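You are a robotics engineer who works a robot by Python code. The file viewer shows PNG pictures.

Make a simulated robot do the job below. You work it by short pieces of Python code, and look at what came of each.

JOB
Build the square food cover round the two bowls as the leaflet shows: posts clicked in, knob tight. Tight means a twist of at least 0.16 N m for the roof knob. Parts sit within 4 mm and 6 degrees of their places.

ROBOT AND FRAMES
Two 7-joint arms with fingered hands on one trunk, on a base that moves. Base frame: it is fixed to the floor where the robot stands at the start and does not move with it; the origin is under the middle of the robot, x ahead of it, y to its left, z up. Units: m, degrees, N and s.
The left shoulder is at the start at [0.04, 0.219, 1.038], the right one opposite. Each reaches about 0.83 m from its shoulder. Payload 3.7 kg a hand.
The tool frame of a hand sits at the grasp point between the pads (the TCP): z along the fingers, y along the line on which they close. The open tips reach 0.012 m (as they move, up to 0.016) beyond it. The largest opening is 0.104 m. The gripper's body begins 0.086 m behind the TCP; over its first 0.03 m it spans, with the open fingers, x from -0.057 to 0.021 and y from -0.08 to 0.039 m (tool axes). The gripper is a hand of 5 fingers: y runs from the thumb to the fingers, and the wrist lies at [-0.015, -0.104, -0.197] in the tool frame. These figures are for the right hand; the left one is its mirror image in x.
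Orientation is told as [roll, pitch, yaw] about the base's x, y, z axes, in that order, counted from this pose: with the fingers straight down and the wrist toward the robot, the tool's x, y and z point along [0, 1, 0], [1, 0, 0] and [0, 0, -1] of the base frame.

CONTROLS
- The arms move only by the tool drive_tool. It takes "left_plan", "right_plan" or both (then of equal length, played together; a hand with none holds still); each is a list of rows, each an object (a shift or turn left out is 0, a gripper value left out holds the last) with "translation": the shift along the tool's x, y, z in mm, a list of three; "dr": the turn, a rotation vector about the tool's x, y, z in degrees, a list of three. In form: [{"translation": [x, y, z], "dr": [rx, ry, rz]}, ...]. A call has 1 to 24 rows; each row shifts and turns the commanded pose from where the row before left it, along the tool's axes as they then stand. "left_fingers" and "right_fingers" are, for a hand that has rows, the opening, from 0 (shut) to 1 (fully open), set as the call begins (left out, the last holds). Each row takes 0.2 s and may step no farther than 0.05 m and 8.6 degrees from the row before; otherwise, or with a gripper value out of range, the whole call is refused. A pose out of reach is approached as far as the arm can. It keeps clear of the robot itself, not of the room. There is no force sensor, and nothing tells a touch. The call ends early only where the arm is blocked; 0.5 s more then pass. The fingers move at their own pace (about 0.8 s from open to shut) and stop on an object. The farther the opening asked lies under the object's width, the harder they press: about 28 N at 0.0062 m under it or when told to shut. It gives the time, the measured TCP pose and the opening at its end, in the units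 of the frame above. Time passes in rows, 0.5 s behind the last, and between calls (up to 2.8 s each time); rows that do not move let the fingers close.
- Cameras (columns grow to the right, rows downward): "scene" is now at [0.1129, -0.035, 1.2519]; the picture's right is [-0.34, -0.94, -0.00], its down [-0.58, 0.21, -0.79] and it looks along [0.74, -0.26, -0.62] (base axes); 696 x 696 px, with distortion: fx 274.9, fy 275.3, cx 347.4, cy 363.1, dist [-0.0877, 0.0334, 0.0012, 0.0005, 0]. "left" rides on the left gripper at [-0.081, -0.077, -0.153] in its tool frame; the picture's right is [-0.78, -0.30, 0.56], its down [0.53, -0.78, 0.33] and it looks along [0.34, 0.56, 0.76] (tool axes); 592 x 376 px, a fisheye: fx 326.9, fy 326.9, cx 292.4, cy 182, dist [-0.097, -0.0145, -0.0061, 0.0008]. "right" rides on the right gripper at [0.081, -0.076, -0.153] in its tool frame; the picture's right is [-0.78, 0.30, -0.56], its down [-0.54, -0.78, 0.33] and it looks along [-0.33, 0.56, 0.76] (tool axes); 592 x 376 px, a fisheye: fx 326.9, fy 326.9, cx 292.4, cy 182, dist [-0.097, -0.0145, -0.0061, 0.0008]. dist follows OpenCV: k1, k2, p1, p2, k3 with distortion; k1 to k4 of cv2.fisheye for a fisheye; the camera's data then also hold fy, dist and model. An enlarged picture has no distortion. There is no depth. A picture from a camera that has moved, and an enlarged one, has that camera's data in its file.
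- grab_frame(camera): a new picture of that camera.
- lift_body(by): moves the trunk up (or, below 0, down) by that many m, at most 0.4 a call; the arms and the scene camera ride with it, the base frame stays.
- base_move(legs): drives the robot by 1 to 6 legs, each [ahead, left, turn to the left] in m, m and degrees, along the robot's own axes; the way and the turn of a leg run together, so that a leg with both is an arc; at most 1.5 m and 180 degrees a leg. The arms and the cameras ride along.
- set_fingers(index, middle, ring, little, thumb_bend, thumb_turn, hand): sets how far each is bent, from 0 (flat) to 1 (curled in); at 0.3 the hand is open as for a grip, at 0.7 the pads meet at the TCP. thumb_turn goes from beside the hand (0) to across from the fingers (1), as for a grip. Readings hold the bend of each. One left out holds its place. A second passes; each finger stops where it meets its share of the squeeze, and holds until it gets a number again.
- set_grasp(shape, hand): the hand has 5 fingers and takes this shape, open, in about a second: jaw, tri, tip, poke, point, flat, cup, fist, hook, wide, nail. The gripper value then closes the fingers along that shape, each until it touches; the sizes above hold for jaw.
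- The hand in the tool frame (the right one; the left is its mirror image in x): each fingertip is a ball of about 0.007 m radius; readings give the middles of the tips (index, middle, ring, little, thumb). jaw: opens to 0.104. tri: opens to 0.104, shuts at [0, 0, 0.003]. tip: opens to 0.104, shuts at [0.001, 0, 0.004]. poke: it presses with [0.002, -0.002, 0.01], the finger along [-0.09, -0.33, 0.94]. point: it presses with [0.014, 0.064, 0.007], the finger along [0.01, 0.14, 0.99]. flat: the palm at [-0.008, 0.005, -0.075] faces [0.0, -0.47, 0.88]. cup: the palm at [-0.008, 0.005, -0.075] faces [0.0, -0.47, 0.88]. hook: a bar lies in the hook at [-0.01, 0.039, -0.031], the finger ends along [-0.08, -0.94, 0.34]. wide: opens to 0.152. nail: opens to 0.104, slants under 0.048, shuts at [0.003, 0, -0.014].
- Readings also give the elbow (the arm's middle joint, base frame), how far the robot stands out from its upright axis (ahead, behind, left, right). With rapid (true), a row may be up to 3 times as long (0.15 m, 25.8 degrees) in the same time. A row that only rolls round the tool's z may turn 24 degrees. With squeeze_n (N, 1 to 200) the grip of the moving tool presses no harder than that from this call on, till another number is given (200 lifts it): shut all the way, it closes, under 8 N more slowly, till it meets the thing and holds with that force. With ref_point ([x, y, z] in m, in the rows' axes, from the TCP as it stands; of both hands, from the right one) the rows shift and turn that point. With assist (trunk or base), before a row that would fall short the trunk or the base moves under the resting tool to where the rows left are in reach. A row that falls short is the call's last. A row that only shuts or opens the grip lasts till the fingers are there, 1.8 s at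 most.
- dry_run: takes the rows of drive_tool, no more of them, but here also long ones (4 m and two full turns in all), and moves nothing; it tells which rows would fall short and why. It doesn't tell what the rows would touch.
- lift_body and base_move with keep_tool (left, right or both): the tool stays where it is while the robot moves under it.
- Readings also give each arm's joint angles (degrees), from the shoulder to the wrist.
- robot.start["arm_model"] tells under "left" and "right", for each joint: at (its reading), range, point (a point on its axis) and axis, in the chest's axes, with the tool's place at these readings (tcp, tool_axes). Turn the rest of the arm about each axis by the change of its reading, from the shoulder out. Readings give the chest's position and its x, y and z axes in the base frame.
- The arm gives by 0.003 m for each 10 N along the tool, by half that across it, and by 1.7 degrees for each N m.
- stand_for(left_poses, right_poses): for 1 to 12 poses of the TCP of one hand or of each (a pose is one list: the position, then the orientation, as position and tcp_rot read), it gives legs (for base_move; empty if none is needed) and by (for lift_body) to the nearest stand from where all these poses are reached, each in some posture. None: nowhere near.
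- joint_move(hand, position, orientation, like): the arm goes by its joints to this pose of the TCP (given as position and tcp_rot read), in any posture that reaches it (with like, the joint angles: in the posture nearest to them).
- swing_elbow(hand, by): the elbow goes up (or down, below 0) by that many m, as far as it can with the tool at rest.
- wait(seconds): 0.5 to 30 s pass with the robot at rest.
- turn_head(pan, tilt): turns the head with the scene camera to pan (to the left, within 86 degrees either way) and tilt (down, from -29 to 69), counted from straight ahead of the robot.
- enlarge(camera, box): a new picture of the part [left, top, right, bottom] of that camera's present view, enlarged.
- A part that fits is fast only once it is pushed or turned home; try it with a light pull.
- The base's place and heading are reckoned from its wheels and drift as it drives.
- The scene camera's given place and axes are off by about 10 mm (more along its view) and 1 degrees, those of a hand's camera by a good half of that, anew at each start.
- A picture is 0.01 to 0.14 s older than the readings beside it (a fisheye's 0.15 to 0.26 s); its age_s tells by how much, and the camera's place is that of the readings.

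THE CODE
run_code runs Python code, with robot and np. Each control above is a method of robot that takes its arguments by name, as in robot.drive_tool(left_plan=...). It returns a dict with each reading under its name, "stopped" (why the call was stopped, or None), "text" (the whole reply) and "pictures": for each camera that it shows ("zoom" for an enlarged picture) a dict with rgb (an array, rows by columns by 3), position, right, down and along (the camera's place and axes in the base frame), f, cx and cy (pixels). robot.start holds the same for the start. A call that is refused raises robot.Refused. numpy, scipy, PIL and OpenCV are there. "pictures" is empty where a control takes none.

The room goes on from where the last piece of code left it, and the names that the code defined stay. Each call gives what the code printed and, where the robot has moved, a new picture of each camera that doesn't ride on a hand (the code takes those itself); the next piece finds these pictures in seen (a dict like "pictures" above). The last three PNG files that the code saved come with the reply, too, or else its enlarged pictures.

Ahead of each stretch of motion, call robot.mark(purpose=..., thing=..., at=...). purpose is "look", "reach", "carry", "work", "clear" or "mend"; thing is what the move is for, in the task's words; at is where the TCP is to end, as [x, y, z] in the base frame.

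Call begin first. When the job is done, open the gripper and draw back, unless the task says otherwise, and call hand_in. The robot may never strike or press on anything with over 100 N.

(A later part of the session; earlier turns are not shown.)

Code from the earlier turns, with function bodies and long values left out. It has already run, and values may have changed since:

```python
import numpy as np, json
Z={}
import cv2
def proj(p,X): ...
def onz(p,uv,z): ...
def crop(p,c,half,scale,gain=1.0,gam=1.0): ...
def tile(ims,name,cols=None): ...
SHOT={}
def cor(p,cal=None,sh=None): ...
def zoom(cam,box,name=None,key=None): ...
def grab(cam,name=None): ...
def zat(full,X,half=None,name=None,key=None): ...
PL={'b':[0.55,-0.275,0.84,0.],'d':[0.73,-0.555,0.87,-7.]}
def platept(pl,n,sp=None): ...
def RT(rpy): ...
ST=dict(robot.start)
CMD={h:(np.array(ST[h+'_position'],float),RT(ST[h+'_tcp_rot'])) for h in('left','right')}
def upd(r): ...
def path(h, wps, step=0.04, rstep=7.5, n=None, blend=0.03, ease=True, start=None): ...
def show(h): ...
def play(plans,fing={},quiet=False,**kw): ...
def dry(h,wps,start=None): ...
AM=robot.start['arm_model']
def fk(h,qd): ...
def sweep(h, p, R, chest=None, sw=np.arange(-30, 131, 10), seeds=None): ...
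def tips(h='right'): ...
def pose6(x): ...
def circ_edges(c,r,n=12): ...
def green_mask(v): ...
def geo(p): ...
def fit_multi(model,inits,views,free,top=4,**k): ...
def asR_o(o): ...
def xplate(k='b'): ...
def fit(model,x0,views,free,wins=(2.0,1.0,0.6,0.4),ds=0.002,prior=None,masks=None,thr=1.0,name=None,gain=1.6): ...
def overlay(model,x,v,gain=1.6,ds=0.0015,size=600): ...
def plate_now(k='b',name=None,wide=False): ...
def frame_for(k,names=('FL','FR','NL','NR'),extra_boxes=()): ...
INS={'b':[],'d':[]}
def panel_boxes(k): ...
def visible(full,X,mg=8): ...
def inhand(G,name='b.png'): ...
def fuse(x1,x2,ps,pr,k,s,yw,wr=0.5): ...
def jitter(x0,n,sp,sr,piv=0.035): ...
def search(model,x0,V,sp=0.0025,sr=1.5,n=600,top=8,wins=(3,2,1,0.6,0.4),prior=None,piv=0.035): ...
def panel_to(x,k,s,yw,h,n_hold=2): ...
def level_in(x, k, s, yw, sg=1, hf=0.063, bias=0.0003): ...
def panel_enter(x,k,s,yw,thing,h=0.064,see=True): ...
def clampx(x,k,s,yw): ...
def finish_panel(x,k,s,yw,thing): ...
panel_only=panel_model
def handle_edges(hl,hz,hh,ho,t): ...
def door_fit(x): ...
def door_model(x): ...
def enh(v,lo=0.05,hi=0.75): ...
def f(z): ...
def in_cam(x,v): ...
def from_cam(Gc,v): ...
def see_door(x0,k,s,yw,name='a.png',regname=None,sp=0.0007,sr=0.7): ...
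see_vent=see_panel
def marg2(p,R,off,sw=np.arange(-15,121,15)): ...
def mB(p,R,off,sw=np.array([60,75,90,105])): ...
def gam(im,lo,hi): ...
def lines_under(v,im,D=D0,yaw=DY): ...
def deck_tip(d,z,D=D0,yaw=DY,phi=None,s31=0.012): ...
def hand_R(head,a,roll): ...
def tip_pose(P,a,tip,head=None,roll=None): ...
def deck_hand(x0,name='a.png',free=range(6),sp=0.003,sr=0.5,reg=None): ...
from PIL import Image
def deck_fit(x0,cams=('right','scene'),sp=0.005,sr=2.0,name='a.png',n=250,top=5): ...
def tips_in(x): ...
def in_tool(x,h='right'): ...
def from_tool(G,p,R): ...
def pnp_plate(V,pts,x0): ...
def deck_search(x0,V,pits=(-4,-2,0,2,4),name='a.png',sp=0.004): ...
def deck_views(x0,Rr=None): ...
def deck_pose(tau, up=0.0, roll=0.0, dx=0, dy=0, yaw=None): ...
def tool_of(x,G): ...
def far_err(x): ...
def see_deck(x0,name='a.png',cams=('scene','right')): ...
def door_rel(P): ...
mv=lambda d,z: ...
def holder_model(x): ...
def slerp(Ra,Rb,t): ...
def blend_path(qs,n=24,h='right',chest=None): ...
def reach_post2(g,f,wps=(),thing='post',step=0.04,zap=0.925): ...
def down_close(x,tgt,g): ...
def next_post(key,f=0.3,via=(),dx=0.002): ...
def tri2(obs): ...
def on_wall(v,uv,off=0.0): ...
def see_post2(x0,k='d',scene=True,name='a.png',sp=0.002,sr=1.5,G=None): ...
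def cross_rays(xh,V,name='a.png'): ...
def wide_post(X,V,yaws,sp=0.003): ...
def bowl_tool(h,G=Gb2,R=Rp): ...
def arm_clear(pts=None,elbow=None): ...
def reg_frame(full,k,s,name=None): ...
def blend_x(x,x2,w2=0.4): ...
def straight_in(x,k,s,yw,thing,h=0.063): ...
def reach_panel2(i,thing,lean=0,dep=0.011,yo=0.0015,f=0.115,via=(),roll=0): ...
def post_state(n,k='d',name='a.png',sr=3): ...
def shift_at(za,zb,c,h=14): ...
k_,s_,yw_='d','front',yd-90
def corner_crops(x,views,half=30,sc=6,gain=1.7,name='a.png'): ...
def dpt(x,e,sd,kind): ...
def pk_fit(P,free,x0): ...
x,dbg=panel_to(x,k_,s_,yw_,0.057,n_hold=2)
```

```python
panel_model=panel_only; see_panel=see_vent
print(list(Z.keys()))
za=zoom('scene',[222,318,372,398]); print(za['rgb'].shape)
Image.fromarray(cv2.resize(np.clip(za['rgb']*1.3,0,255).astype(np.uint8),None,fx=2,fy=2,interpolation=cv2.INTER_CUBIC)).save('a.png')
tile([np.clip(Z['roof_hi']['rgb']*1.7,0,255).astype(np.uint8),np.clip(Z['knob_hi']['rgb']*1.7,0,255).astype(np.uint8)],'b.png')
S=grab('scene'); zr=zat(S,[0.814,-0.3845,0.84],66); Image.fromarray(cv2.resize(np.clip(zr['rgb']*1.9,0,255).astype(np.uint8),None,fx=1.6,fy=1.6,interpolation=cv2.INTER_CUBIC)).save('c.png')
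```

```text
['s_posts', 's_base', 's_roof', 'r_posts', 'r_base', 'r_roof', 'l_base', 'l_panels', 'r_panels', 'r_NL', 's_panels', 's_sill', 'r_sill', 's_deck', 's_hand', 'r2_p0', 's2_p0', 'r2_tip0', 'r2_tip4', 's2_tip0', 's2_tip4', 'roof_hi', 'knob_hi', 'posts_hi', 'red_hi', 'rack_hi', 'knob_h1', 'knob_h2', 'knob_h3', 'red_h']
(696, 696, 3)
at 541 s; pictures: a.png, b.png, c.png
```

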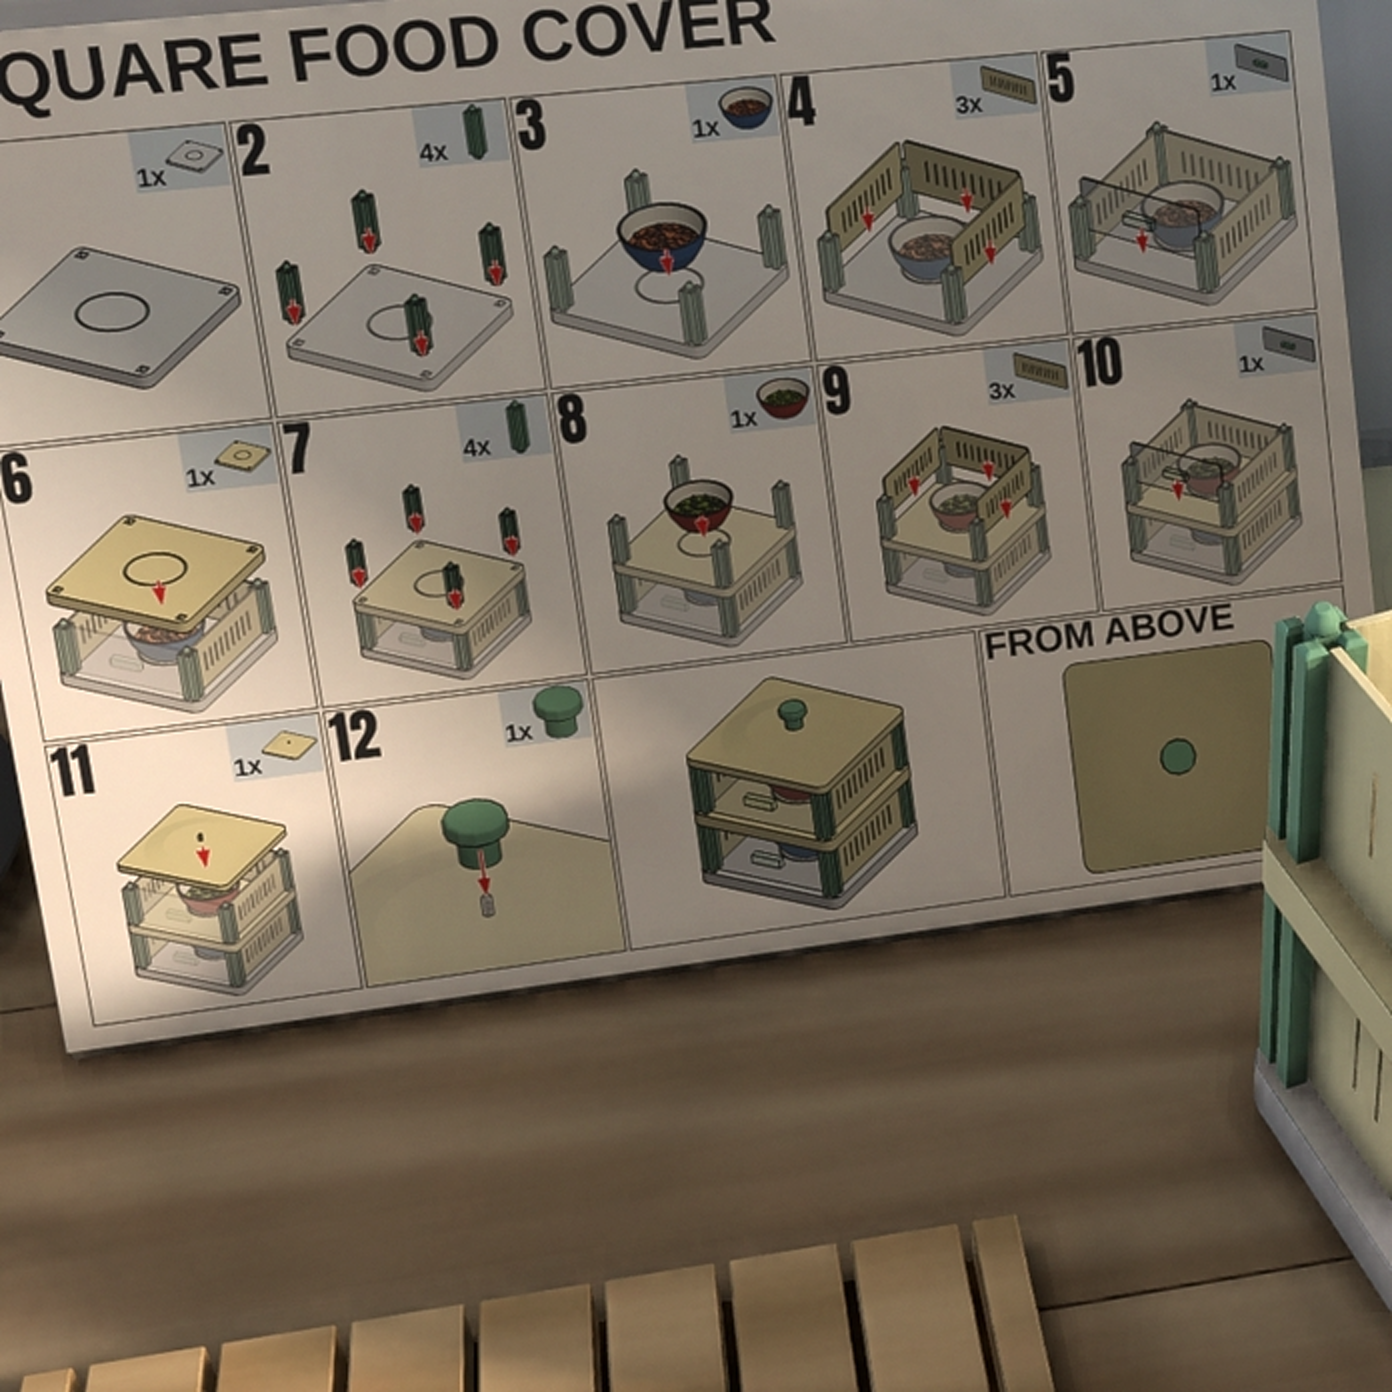

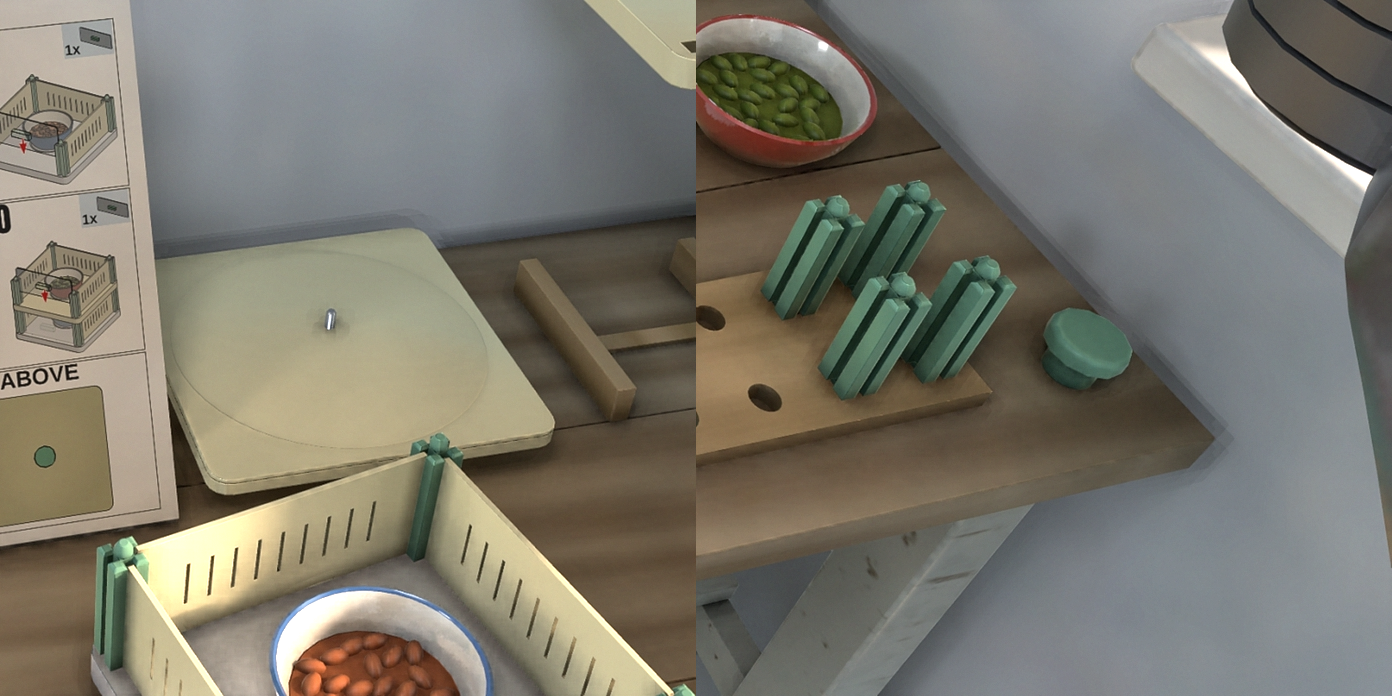

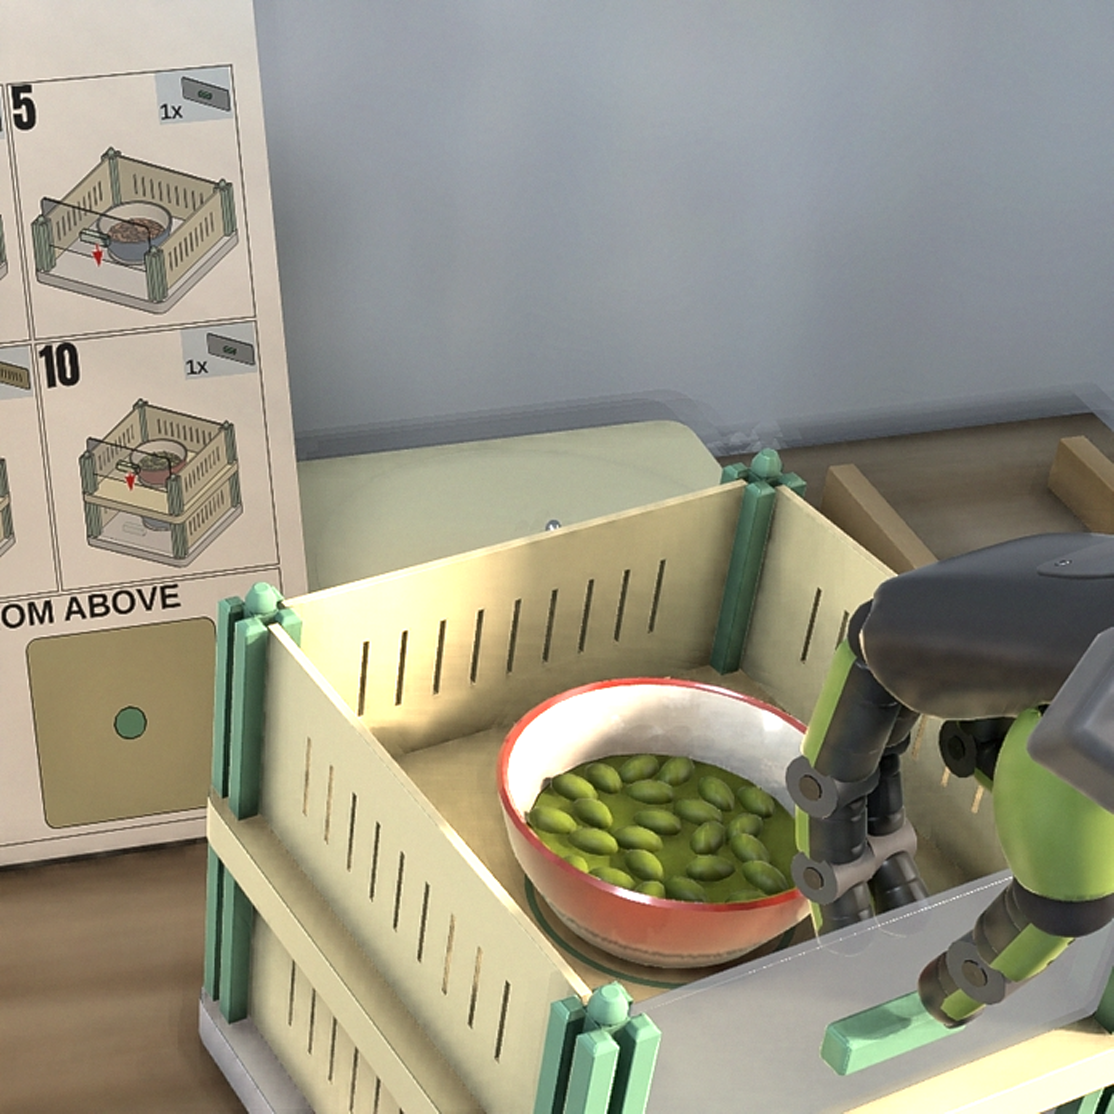

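```python
for k in ('roof_hi','s_roof','r_roof'): print(k,Z[k]['position'],Z[k]['f'],Z[k]['rgb'].shape)
tile([cv2.resize(np.clip(Z[k]['rgb']*1.8,0,255).astype(np.uint8),(900,900),interpolation=cv2.INTER_CUBIC) for k in ('s_roof','r_roof')],'a.png')
Image.fromarray(crop(Z['roof_hi'],(350,360),230,3,1.8)).save('b.png')
```

```text
roof_hi [0.1674 0.0072 1.4339] 1624.8 (696, 696, 3)
s_roof [ 0.1129 -0.035   1.2519] 1326.0 (696, 696, 3)
r_roof [ 0.2266 -0.2582  1.254 ] 1087.6 (592, 592, 3)
at 541 s; pictures: a.png, b.png
```

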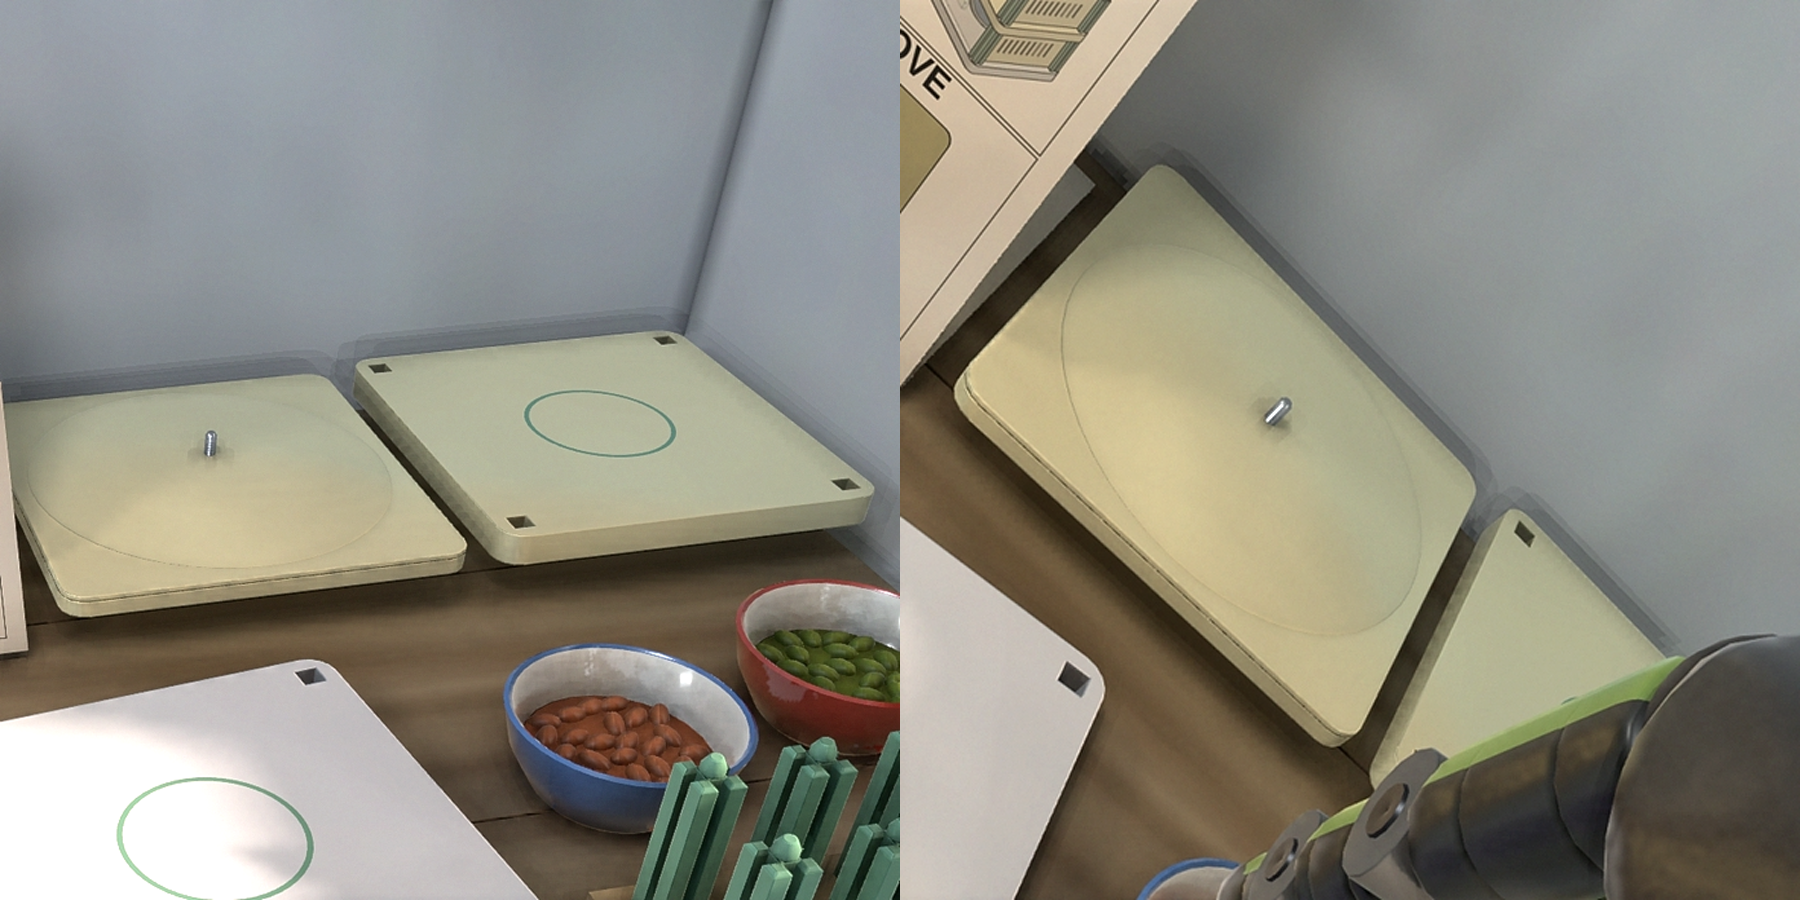

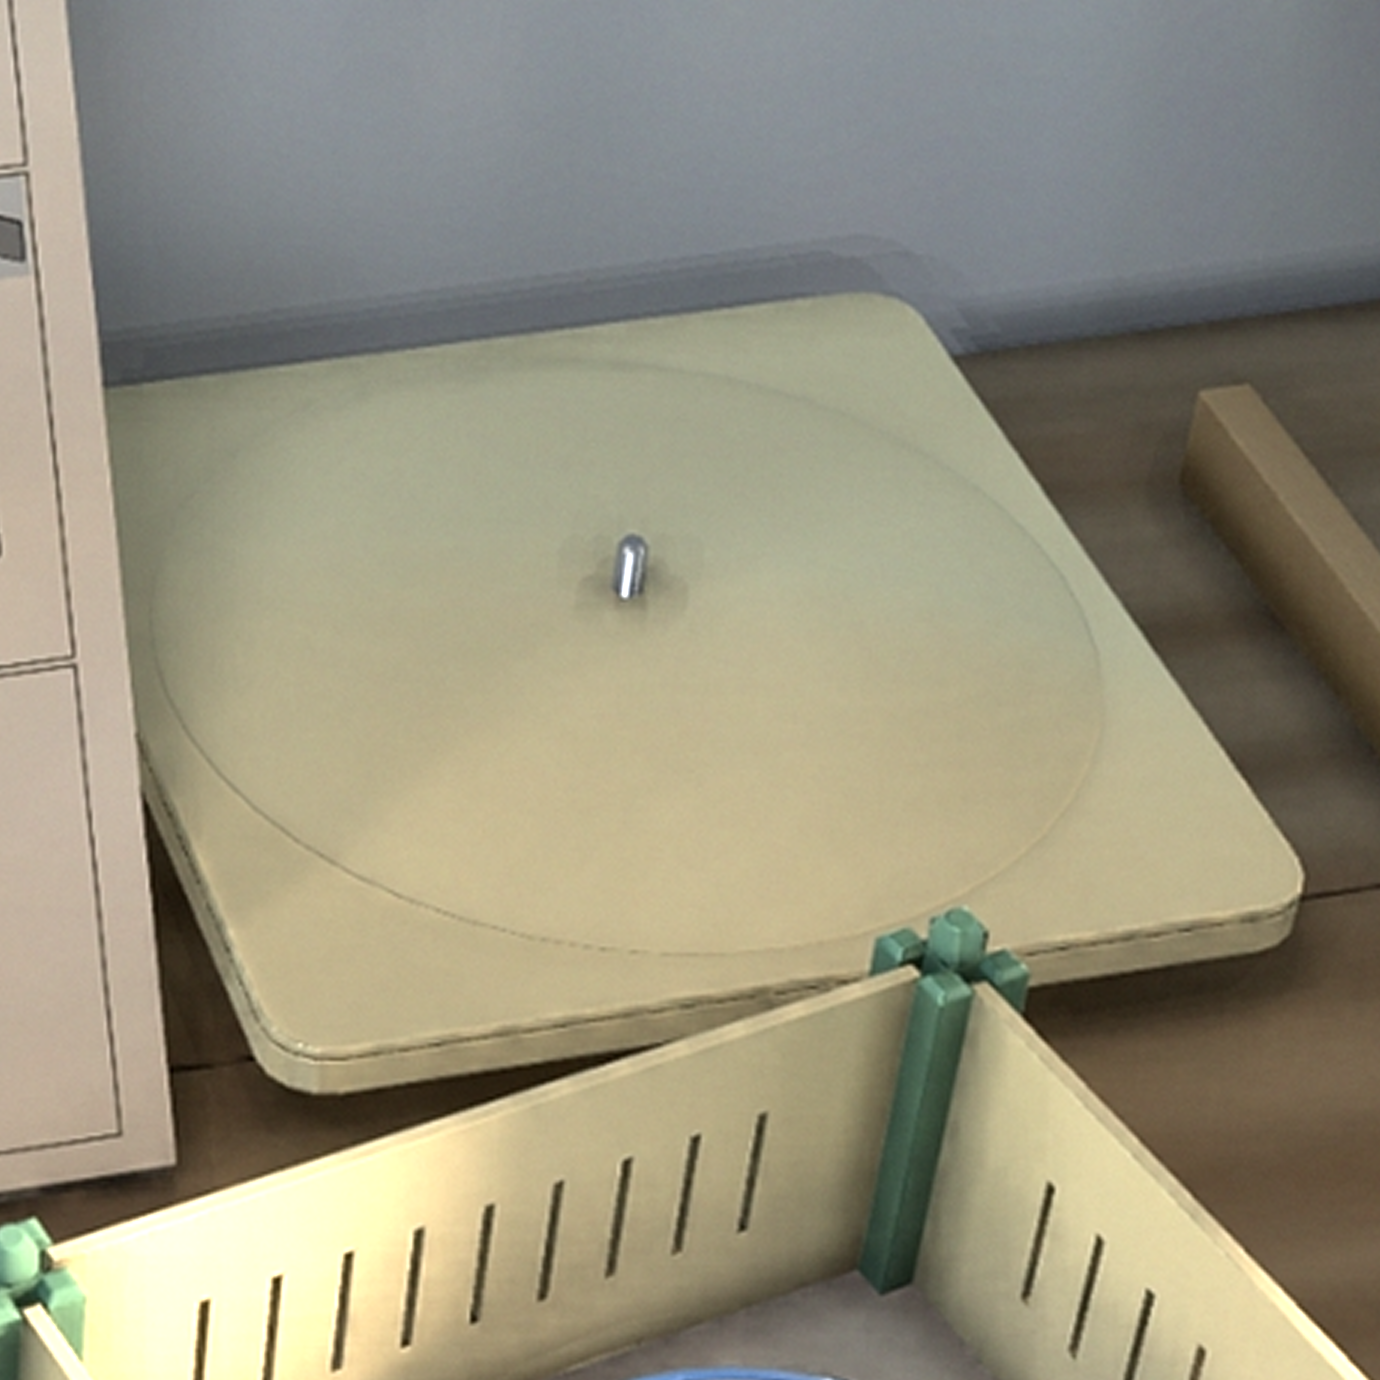

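```python
def roof_model(x):
    # origin: middle of the underside; 6 side, 7 seam height, 8 top of plate, 9 dome radius, 10 stud foot, 11 stud top, 12 stud radius
    a,t1,t2,rd=x[6]/2,x[7],x[8],x[9]; c=a-0.012; E=[]; A=lambda *v:np.array(v,float)
    for sg in(1,-1):
        for z in(0,t1,t2): E+=[(A(sg*a,-c,z),A(sg*a,c,z)),(A(-c,sg*a,z),A(c,sg*a,z))]
    E+=circ_edges((0,0,t2),rd,48)
    return (*pose6(x),E,[((-a,-a,0),(a,a,t2))])
x0=np.array([0.814,-0.3845,0.8195,0,0,-6.1,0.2,0.008,0.010,0.091,0.026,0.038,0.0025])
RV={}
for k in ('roof_hi','s_roof','r_roof'):
    inits=[x0+np.r_[dx,dy,0,0,0,a,np.zeros(7)] for dx in np.arange(-.009,.0091,.0015) for dy in np.arange(-.009,.0091,.0015) for a in (-1,0,1)]
    xr,info=fit_multi(roof_model,inits,[Z[k]],[0,1,5],wins=(3,2,1,0.6),thr=0.6,top=4)
    xr,info=fit(roof_model,xr,[Z[k]],[0,1,2,5,7,8,9],wins=(2,1,0.6,0.4),thr=0.6); print(k,xr,info['med'],info['sd']); RV[k]=xr
tile([overlay(roof_model,RV[k],Z[k],1.8) for k in RV],'a.png')
```

```text
roof_hi [ 0.8137 -0.3855  0.8242  0.      0.     -6.1486  0.2     0.0103  0.0104  0.0909  0.026   0.038   0.0025] 0.118 [0.0002 0.0001 0.0002 0.0215 0.0001 0.0001 0.0001]
s_roof [ 0.8162 -0.3859  0.8232  0.      0.     -6.0824  0.2     0.0095  0.0108  0.0926  0.026   0.038   0.0025] 0.17 [0.0003 0.0001 0.0002 0.0328 0.0001 0.0001 0.0001]
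r_roof [ 0.8146 -0.3847  0.8242  0.      0.     -6.017   0.2     0.01    0.0099  0.0912  0.026   0.038   0.0025] 0.12 [0.0001 0.     0.0001 0.0197 0.0001 0.0001 0.0001]
at 541 s; pictures: a.png
```

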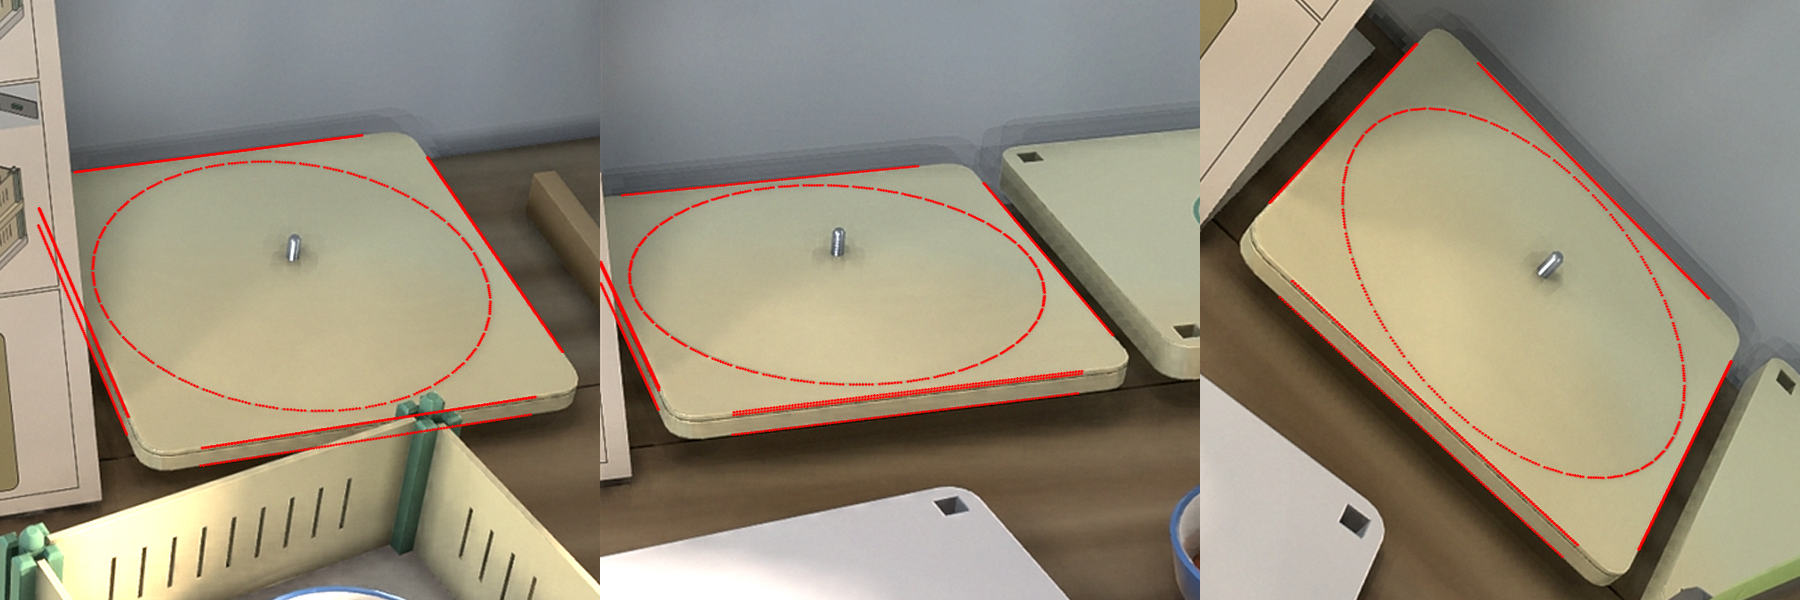

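```python
ims=[]
for k in RV:
    xr=RV[k]; c=proj(cor(Z[k]),xr[:3]+[0,0,0.028]); h=22; sc=600/44
    im=np.ascontiguousarray(crop(Z[k],c,h,sc,1.7))
    for z in np.arange(0.018,0.0381,0.002):
        u=(proj(cor(Z[k]),xr[:3]+[0,0,z])-c+h)*sc; cv2.circle(im,(int(u[0]),int(u[1])),2,(255,0,0),-1); cv2.putText(im,'%d'%round(z*1e3),(int(u[0])+70,int(u[1])+4),cv2.FONT_HERSHEY_SIMPLEX,0.5,(255,0,0),1)
    d=np.linalg.norm(xr[:3]-cor(Z[k])['position']); print(k,'px/mm in crop',Z[k]['f']/d*1e-3*sc)
    ims.append(im)
tile(ims,'a.png')
S=grab('scene'); zl=zat(S,[0.78,-0.265,0.93],70); Image.fromarray(np.clip(zl['rgb']*1.6,0,255).astype(np.uint8)).save('b.png')
Rr=grab('right'); Image.fromarray(cv2.resize(np.clip(Rr['rgb']*1.5,0,255).astype(np.uint8),None,fx=2,fy=2)).save('c.png')
```

```text
roof_hi px/mm in crop 22.752848284692814
s_roof px/mm in crop 20.11849611179665
r_roof px/mm in crop 20.23618938407344
at 541 s; pictures: a.png, b.png, c.png
```

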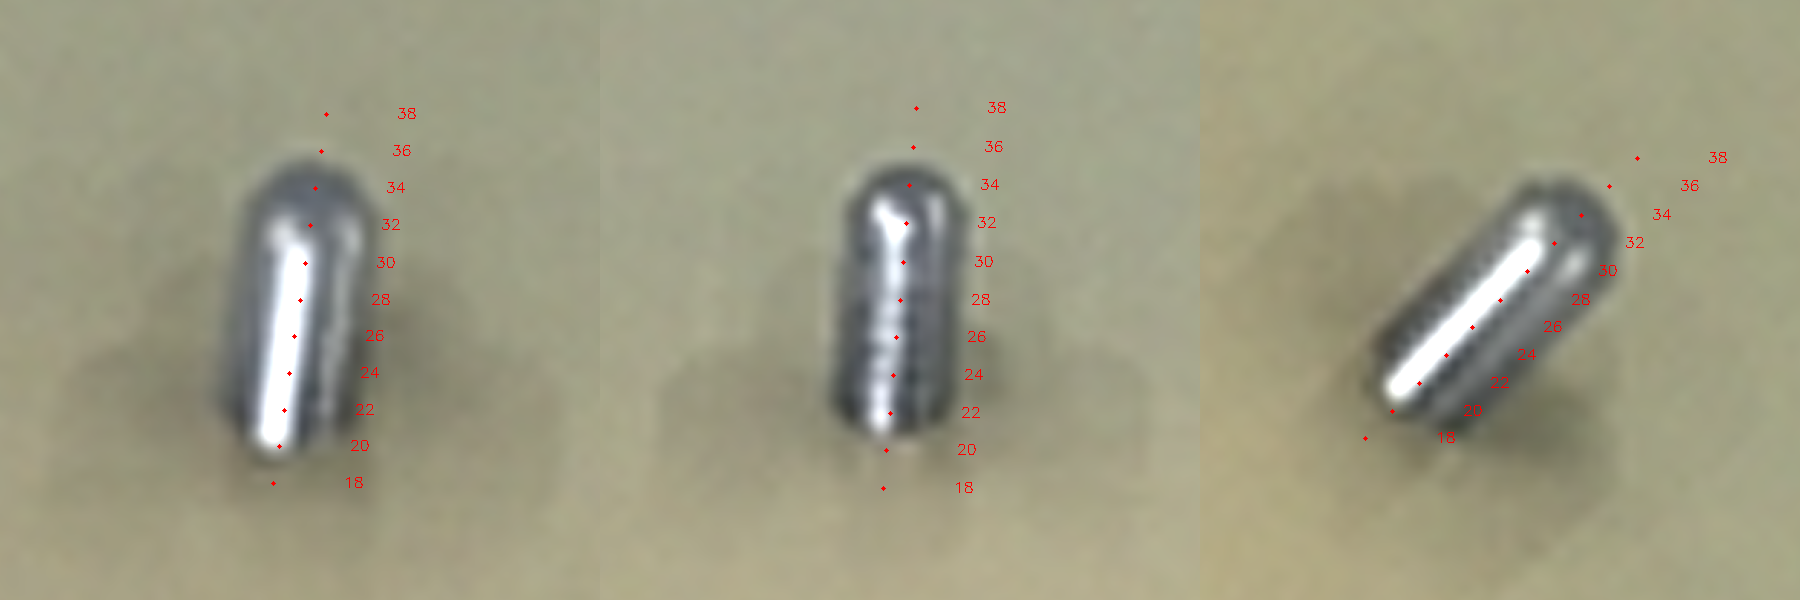

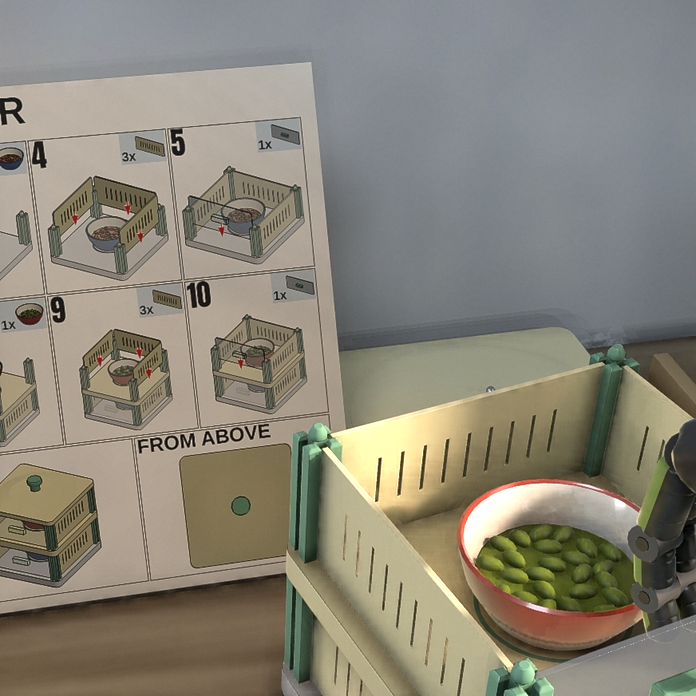

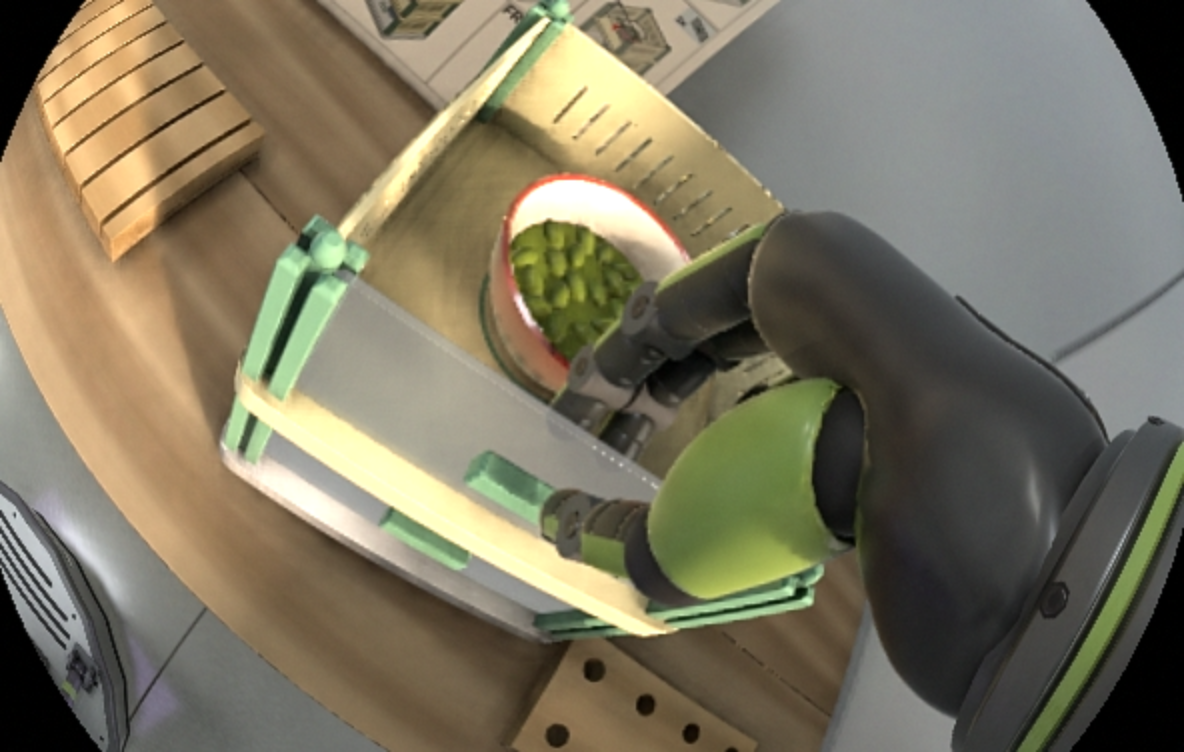

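```python
ROOF=np.array([0.8145,-0.385,0.824,0,0,-6.1,0.2,0.0095,0.0103,0.091,0.0223,0.0345,0.003])
Pg=np.array([0.8145,-0.385,0.8565])
for o in ([0,0,0],[0,0,-20],[0,0,20],[0,-10,-15],[0,-15,-15]):
    R=RT(o); W=Pg+R@[-0.015,-0.104,-0.197]; Sh=np.array(AM['right']['point'][1])+ST['chest position']; print(o,'wrist',W.round(3),'dist',np.linalg.norm(W-Sh).round(3))
q=np.array(ST['right_joint angles']); 
for el in (2,20,30,40,50): q2=q.copy(); q2[3]=el; pts=fk('right',q2)[2]; print(el,np.linalg.norm(pts[5]-pts[1]).round(3),np.linalg.norm(pts[6]-pts[1]).round(3))
r=dry('right',[(CMD['right'][0]+[0,0,0.07],CMD['right'][1]),([0.8145,-0.385,1.03],RT([0,0,-10])),(Pg,RT([0,0,-10]))])
r=robot.stand_for(right_poses=[list(Pg)+[0,0,-10],[0.8,-0.4,1.04,0,0,-10],[0.569,-0.2896,1.01,0,0,2]]); print({k:v for k,v in r.items() if k in('legs','by','text')})
```

```text
[0, 0, 0] wrist [ 0.71  -0.4    1.054] dist 0.663
[0, 0, -20] wrist [ 0.712 -0.364  1.054] dist 0.653
[0, 0, 20] wrist [ 0.722 -0.435  1.054] dist 0.686
[0, -10, -15] wrist [ 0.679 -0.364  1.032] dist 0.625
[0, -15, -15] wrist [ 0.664 -0.36   1.02 ] dist 0.612
2 0.611 0.64
20 0.608 0.639
30 0.6 0.632
40 0.587 0.62
50 0.57 0.603
right hand would fall short: row 2, 3 (row 2: the arm is stretched; short by 0.046 m and 2.0 degrees; no clear posture reaches the last pose from here; it does with the base 0.1 m ahead and 0.0 to the left; with assist the robot looks for a place from which the rows are in reach)
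right fingertips at the last pose, as now bent (base frame): [[0.829, -0.38, 0.851], [0.826, -0.397, 0.851], [0.803, -0.41, 0.911], [0.801, -0.422, 0.918], [0.801, -0.385, 0.852]]
{'text': 'legs: [[0.15, -0.075, 0.0]]\nby: 0.0', 'legs': [[0.15, -0.075, 0.0]], 'by': 0.0}
at 541 s; pictures: scene
```

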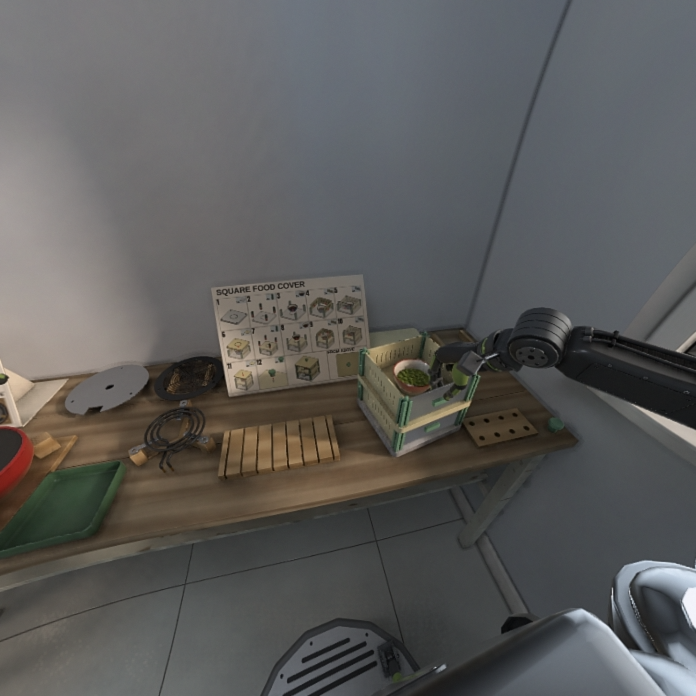

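```python
S=grab('scene'); print('base front (z .15,.25)',onz(cor(S),(335,621),0.15),onz(cor(S),(335,621),0.25),'table edge',onz(cor(S),(250,520),0.7995),onz(cor(S),(450,478),0.7995))
q=np.array(ST['right_joint angles'])
def try_poses(ch,poses,q=q):
    for nm,p,R in poses:
        d,out=sweep('right',np.array(p),R,chest=ch,sw=np.arange(30,111,20))
        print(nm,round(d,3),[(int(s),round(m),j) for s,qq,m,j,e in out['B']])
for ch in ([0.1615,0.0407,1.1316],[0.1615,0.0407,1.20],[0.1715,0.0,1.17]):
    print(ch)
    try_poses(ch,[('grip',Pg,RT([0,0,-6])),('up',[0.80,-0.39,1.03],RT([0,0,-6])),('place',[0.569,-0.29,1.007],RT([0,0,6])),('knob y60',[0.569,-0.29,1.02],RT([0,0,60])),('knob y120',[0.569,-0.29,1.02],RT([0,0,120])),('knob y-40',[0.569,-0.29,1.02],RT([0,0,-40]))])
```

```text
base front (z .15,.25) [0.318  0.0004 0.15  ] [0.3049 0.0009 0.25  ] table edge [0.4232 0.1179 0.7995] [ 0.3782 -0.2952  0.7995]
[0.1615, 0.0407, 1.1316]
grip 0.557 [(30, 45, 6), (50, 51, 6), (70, 55, 4), (90, 55, 4), (110, 34, 3)]
up 0.548 [(30, 26, 6), (50, 33, 6), (70, 42, 6), (90, 51, 3), (110, 22, 3)]
place 0.309 [(30, -2, 6), (50, 15, 6), (70, 17, 4), (90, 17, 4), (110, 17, 4)]
knob y60 0.4 [(30, 0, 6), (50, 17, 6), (70, 33, 6), (90, 17, 3), (110, -22, 3)]
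knob y120 0.483 [(30, -23, 6), (50, -10, 6), (70, 2, 6), (90, 13, 6), (110, 12, 3)]
knob y-40 0.297 [(30, -26, 6), (50, -16, 6), (70, -1, 6), (90, 14, 4), (110, 2, 3)]
[0.1615, 0.0407, 1.2]
grip 0.57 [(30, 48, 4), (50, 48, 4), (70, 48, 4), (90, 48, 4), (110, 39, 3)]
up 0.54 [(30, 31, 6), (50, 39, 6), (70, 48, 6), (90, 55, 3), (110, 25, 3)]
place 0.3 [(30, 7, 6), (50, 15, 4), (70, 15, 4), (90, 15, 4), (110, -31, 3)]
knob y60 0.391 [(30, 4, 6), (50, 21, 6), (70, 36, 4), (90, 36, 4), (110, -20, 3)]
knob y120 0.476 [(30, -21, 6), (50, -7, 6), (70, 6, 6), (90, 18, 6), (110, 16, 3)]
knob y-40 0.285 [(30, -15, 6), (50, -8, 6), (70, 4, 6), (90, 12, 4), (110, 4, 3)]
[0.1715, 0.0, 1.17]
grip 0.54 [(30, 46, 6), (50, 52, 6), (70, 60, 6), (90, 62, 4), (110, 35, 3)]
up 0.518 [(30, 24, 6), (50, 32, 6), (70, 42, 6), (90, 54, 3), (110, 23, 3)]
place 0.276 [(30, -1, 6), (50, 10, 4), (70, 10, 4), (90, 10, 4), (110, -20, 3)]
knob y60 0.364 [(30, 3, 6), (50, 20, 6), (70, 30, 4), (90, 30, 4), (110, -18, 3)]
knob y120 0.453 [(30, -19, 6), (50, -5, 6), (70, 9, 6), (90, 21, 6), (110, 15, 3)]
knob y-40 0.273 [(30, -26, 6), (50, -18, 6), (70, -5, 6), (90, 9, 4), (110, 9, 4)]
at 541 s; pictures: none, as the robot has not moved
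```

```python
def bmove(legs,**k):
    b0=np.array(ST['robot x, y, heading']); r=upd(robot.base_move(legs=legs,**k)); b1=np.array(ST['robot x, y, heading']); Rz=asR_o([0,0,b1[2]-b0[2]])
    for h in CMD: CMD[h]=(np.r_[b1[:2],0]+Rz@(CMD[h][0]-np.r_[b0[:2],0]),Rz@CMD[h][1])
    print('base',b1,r['stopped'],ST['chest position']); return r
c0,S0_=CMD['right']
play({'right':path('right',[(c0+[0,0,0.025],S0_),(np.r_[c0[0]+0.01,c0[1]-0.003,1.04],RT([0,0,0]))],step=0.025,blend=0.02)})
robot.mark(purpose='reach',thing='roof',at=[float(v) for v in Pg])
upd(robot.set_grasp(shape='tip',hand='right')); print(tips().round(3))
bmove([[0.10,0,0]]); show('right'); show('left')
xb=plate_now('d',wide=True)
```

```text
t=542.8 right pos [ 0.488  -0.3044  1.0388] rot [0.2, 0.0, 0.0] gap 0.0103 | meas-cmd mm [-1.7 -3.  -1.2] deg [ 0.2 -0.   0. ] stopped None
[[ 0.543 -0.303  1.035]
 [ 0.484 -0.314  1.082]
 [ 0.479 -0.329  1.094]
 [ 0.48  -0.341  1.1  ]
 [ 0.43  -0.305  1.038]]
base [ 0.1565  0.0413 -0.1   ] None [0.1548, 0.0413, 1.1335]
t=545.6 right pos [ 0.5887 -0.3057  1.0395] rot [0.2, 0.0, 0.0] gap 0.0955 | meas-cmd mm [-5.9 -5.7 -0.5] deg [ 0.2 -0.   0.1] stopped None
t=545.6 left pos [0.5631 0.3609 1.1387] rot [-0.3, 0.0, -15.2] gap 0.1039 | meas-cmd mm [-3.  -0.6 -1.3] deg [-0.29  0.08 -0.1 ] stopped None
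plate moved [-2.1  0.4] 2.7 0.458 0.326
at 546 s; pictures: scene, 2642_zoom.png
```

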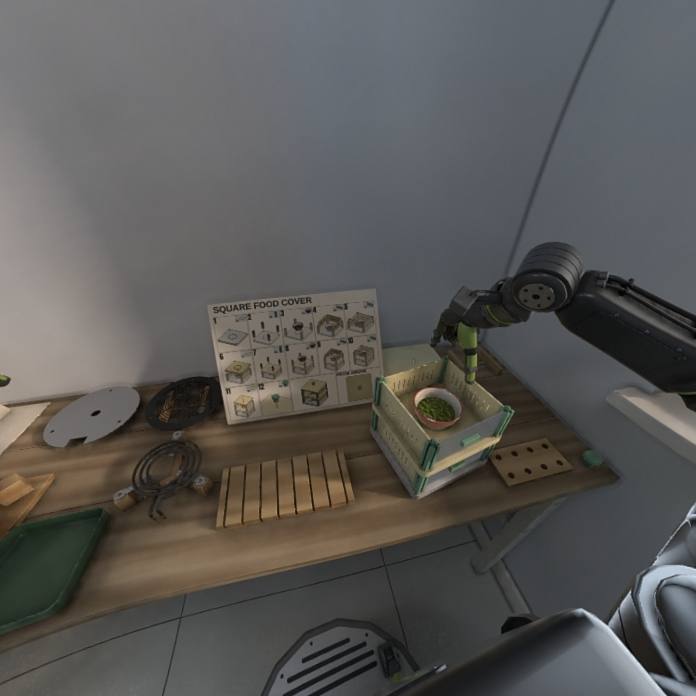

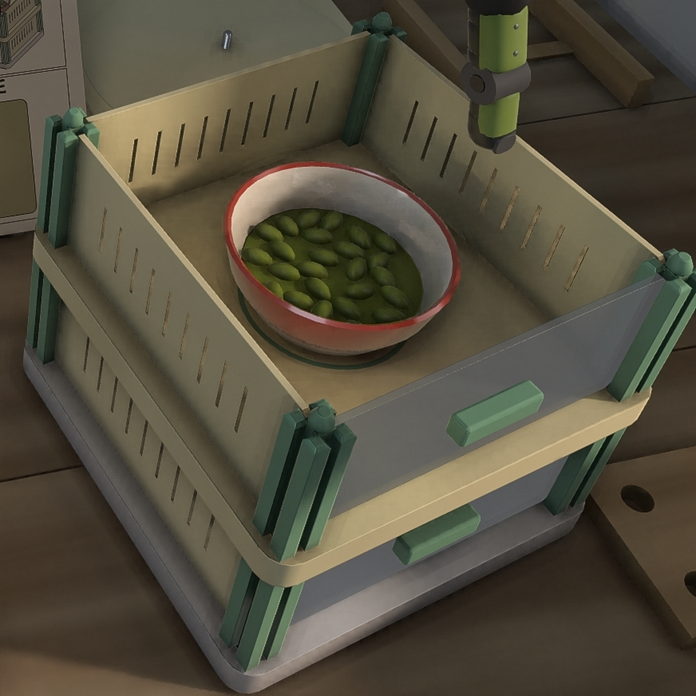

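```python
S=grab('scene'); SHOT.pop(S['shot'],None); fm=frame_for('d',extra_boxes=panel_boxes('d'))
V=[zat(S,platept(PL['d'],n)+[0,0,0.04]) for n in ('NL','NR','FL','FR')]
x0=xplate('d')[:6]; gm=[green_mask(v) for v in V]
inits=[x0+np.r_[dx,dy,0,0,0,a] for dx in np.arange(-.008,.0081,.002) for dy in np.arange(-.008,.0081,.002) for a in (-0.7,0,0.7)]
xf,info=fit_multi(fm,inits,V,[0,1,5],wins=(2,1,0.6,0.4),top=3); print(((xf-x0)*[1e3,1e3,1e3,1,1,1]).round(2),info)
xf6,info=fit(fm,xf,V,range(6),wins=(1,0.6,0.4)); print(((xf6-x0)*[1e3,1e3,1e3,1,1,1]).round(2),info)
tile([overlay(fm,xf6,v,1.5,size=450) for v in V],'a.png')
```

```text
[0.37 1.04 0.   0.   0.   0.01] {'med': 0.182, 'n': [783, 488, 488, 254], 'sd': array([0.    , 0.    , 0.0066]), 'score': 0.206}
[ 0.15  1.35  0.6   0.01 -0.05  0.03] {'med': 0.155, 'n': [781, 483, 489, 253], 'sd': array([0.    , 0.    , 0.0001, 0.0178, 0.0165, 0.0069])}
at 549 s; pictures: a.png
```

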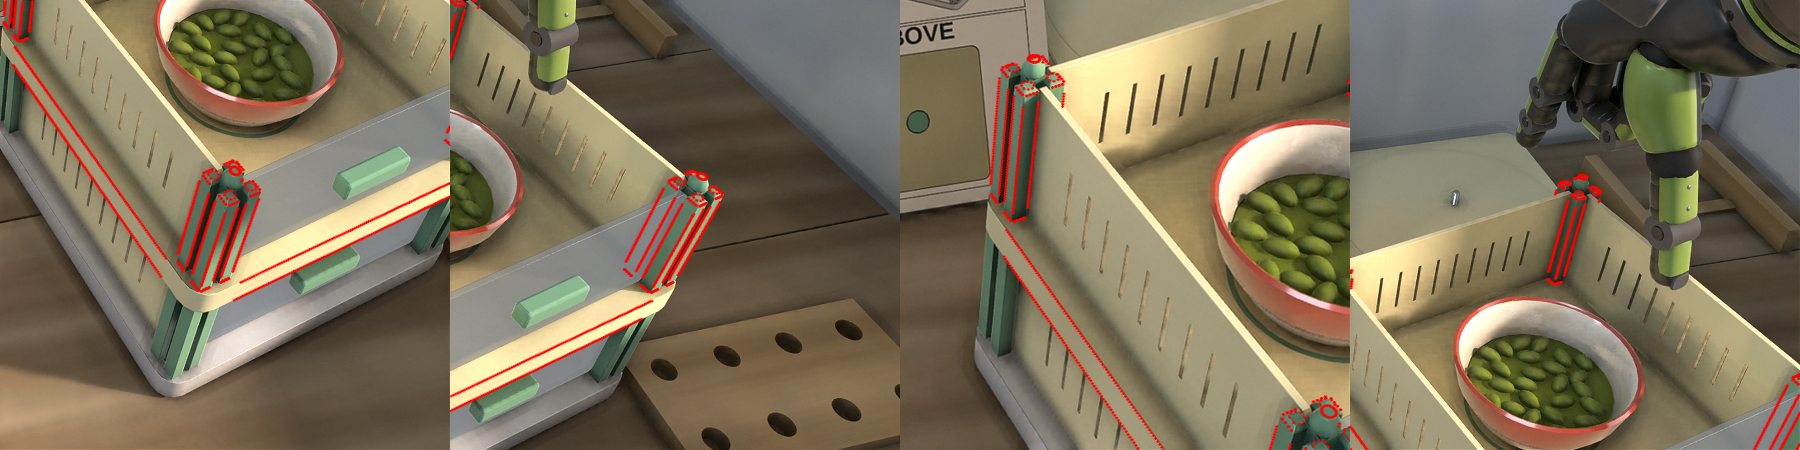

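```python
PL['d']=[xf[0],xf[1],0.9046,xf[5]]; yd=xf[5]; print(PL['d'],xplate('d')[:6])
def stud_crop(full,X,h=22,half=None,gain=1.7,zs=np.arange(0.020,0.0361,0.002),axis=np.array([0,0,1.])):
    v=zat(full,X+axis*0.028,half); c=proj(cor(v),X+axis*0.028); sc=600/(2*h); im=np.ascontiguousarray(crop(v,c,h,sc,gain))
    for z in zs:
        u=(proj(cor(v),X+axis*z)-c+h)*sc; cv2.circle(im,(int(u[0]),int(u[1])),2,(255,0,0),-1)
    return im,v,c-h,sc
Rr=grab('right'); SHOT.pop(Rr['shot'],None)
a=stud_crop(S,ROOF[:3]); print(visible(Rr,ROOF[:3]+[0,0,0.028]))
Z['knob_s2']=zat(S,[0.40,-0.616,0.815]); Z['roof_s2']=a[1]
Z['roof_r2']=zat(Rr,ROOF[:3]+[0,0,0.02],120)
tile([a[0],crop(Z['knob_s2'],proj(cor(Z['knob_s2']),[0.40,-0.616,0.815]),100,3,1.8),overlay(roof_model,ROOF,Z['roof_r2'],1.6)],'a.png')
```

```text
[np.float64(0.5692651351064562), np.float64(-0.2885991493738831), 0.9046, np.float64(5.99936109073104)] [ 0.5693 -0.2886  0.9046  0.      0.      5.9994]
True
at 552 s; pictures: a.png
```

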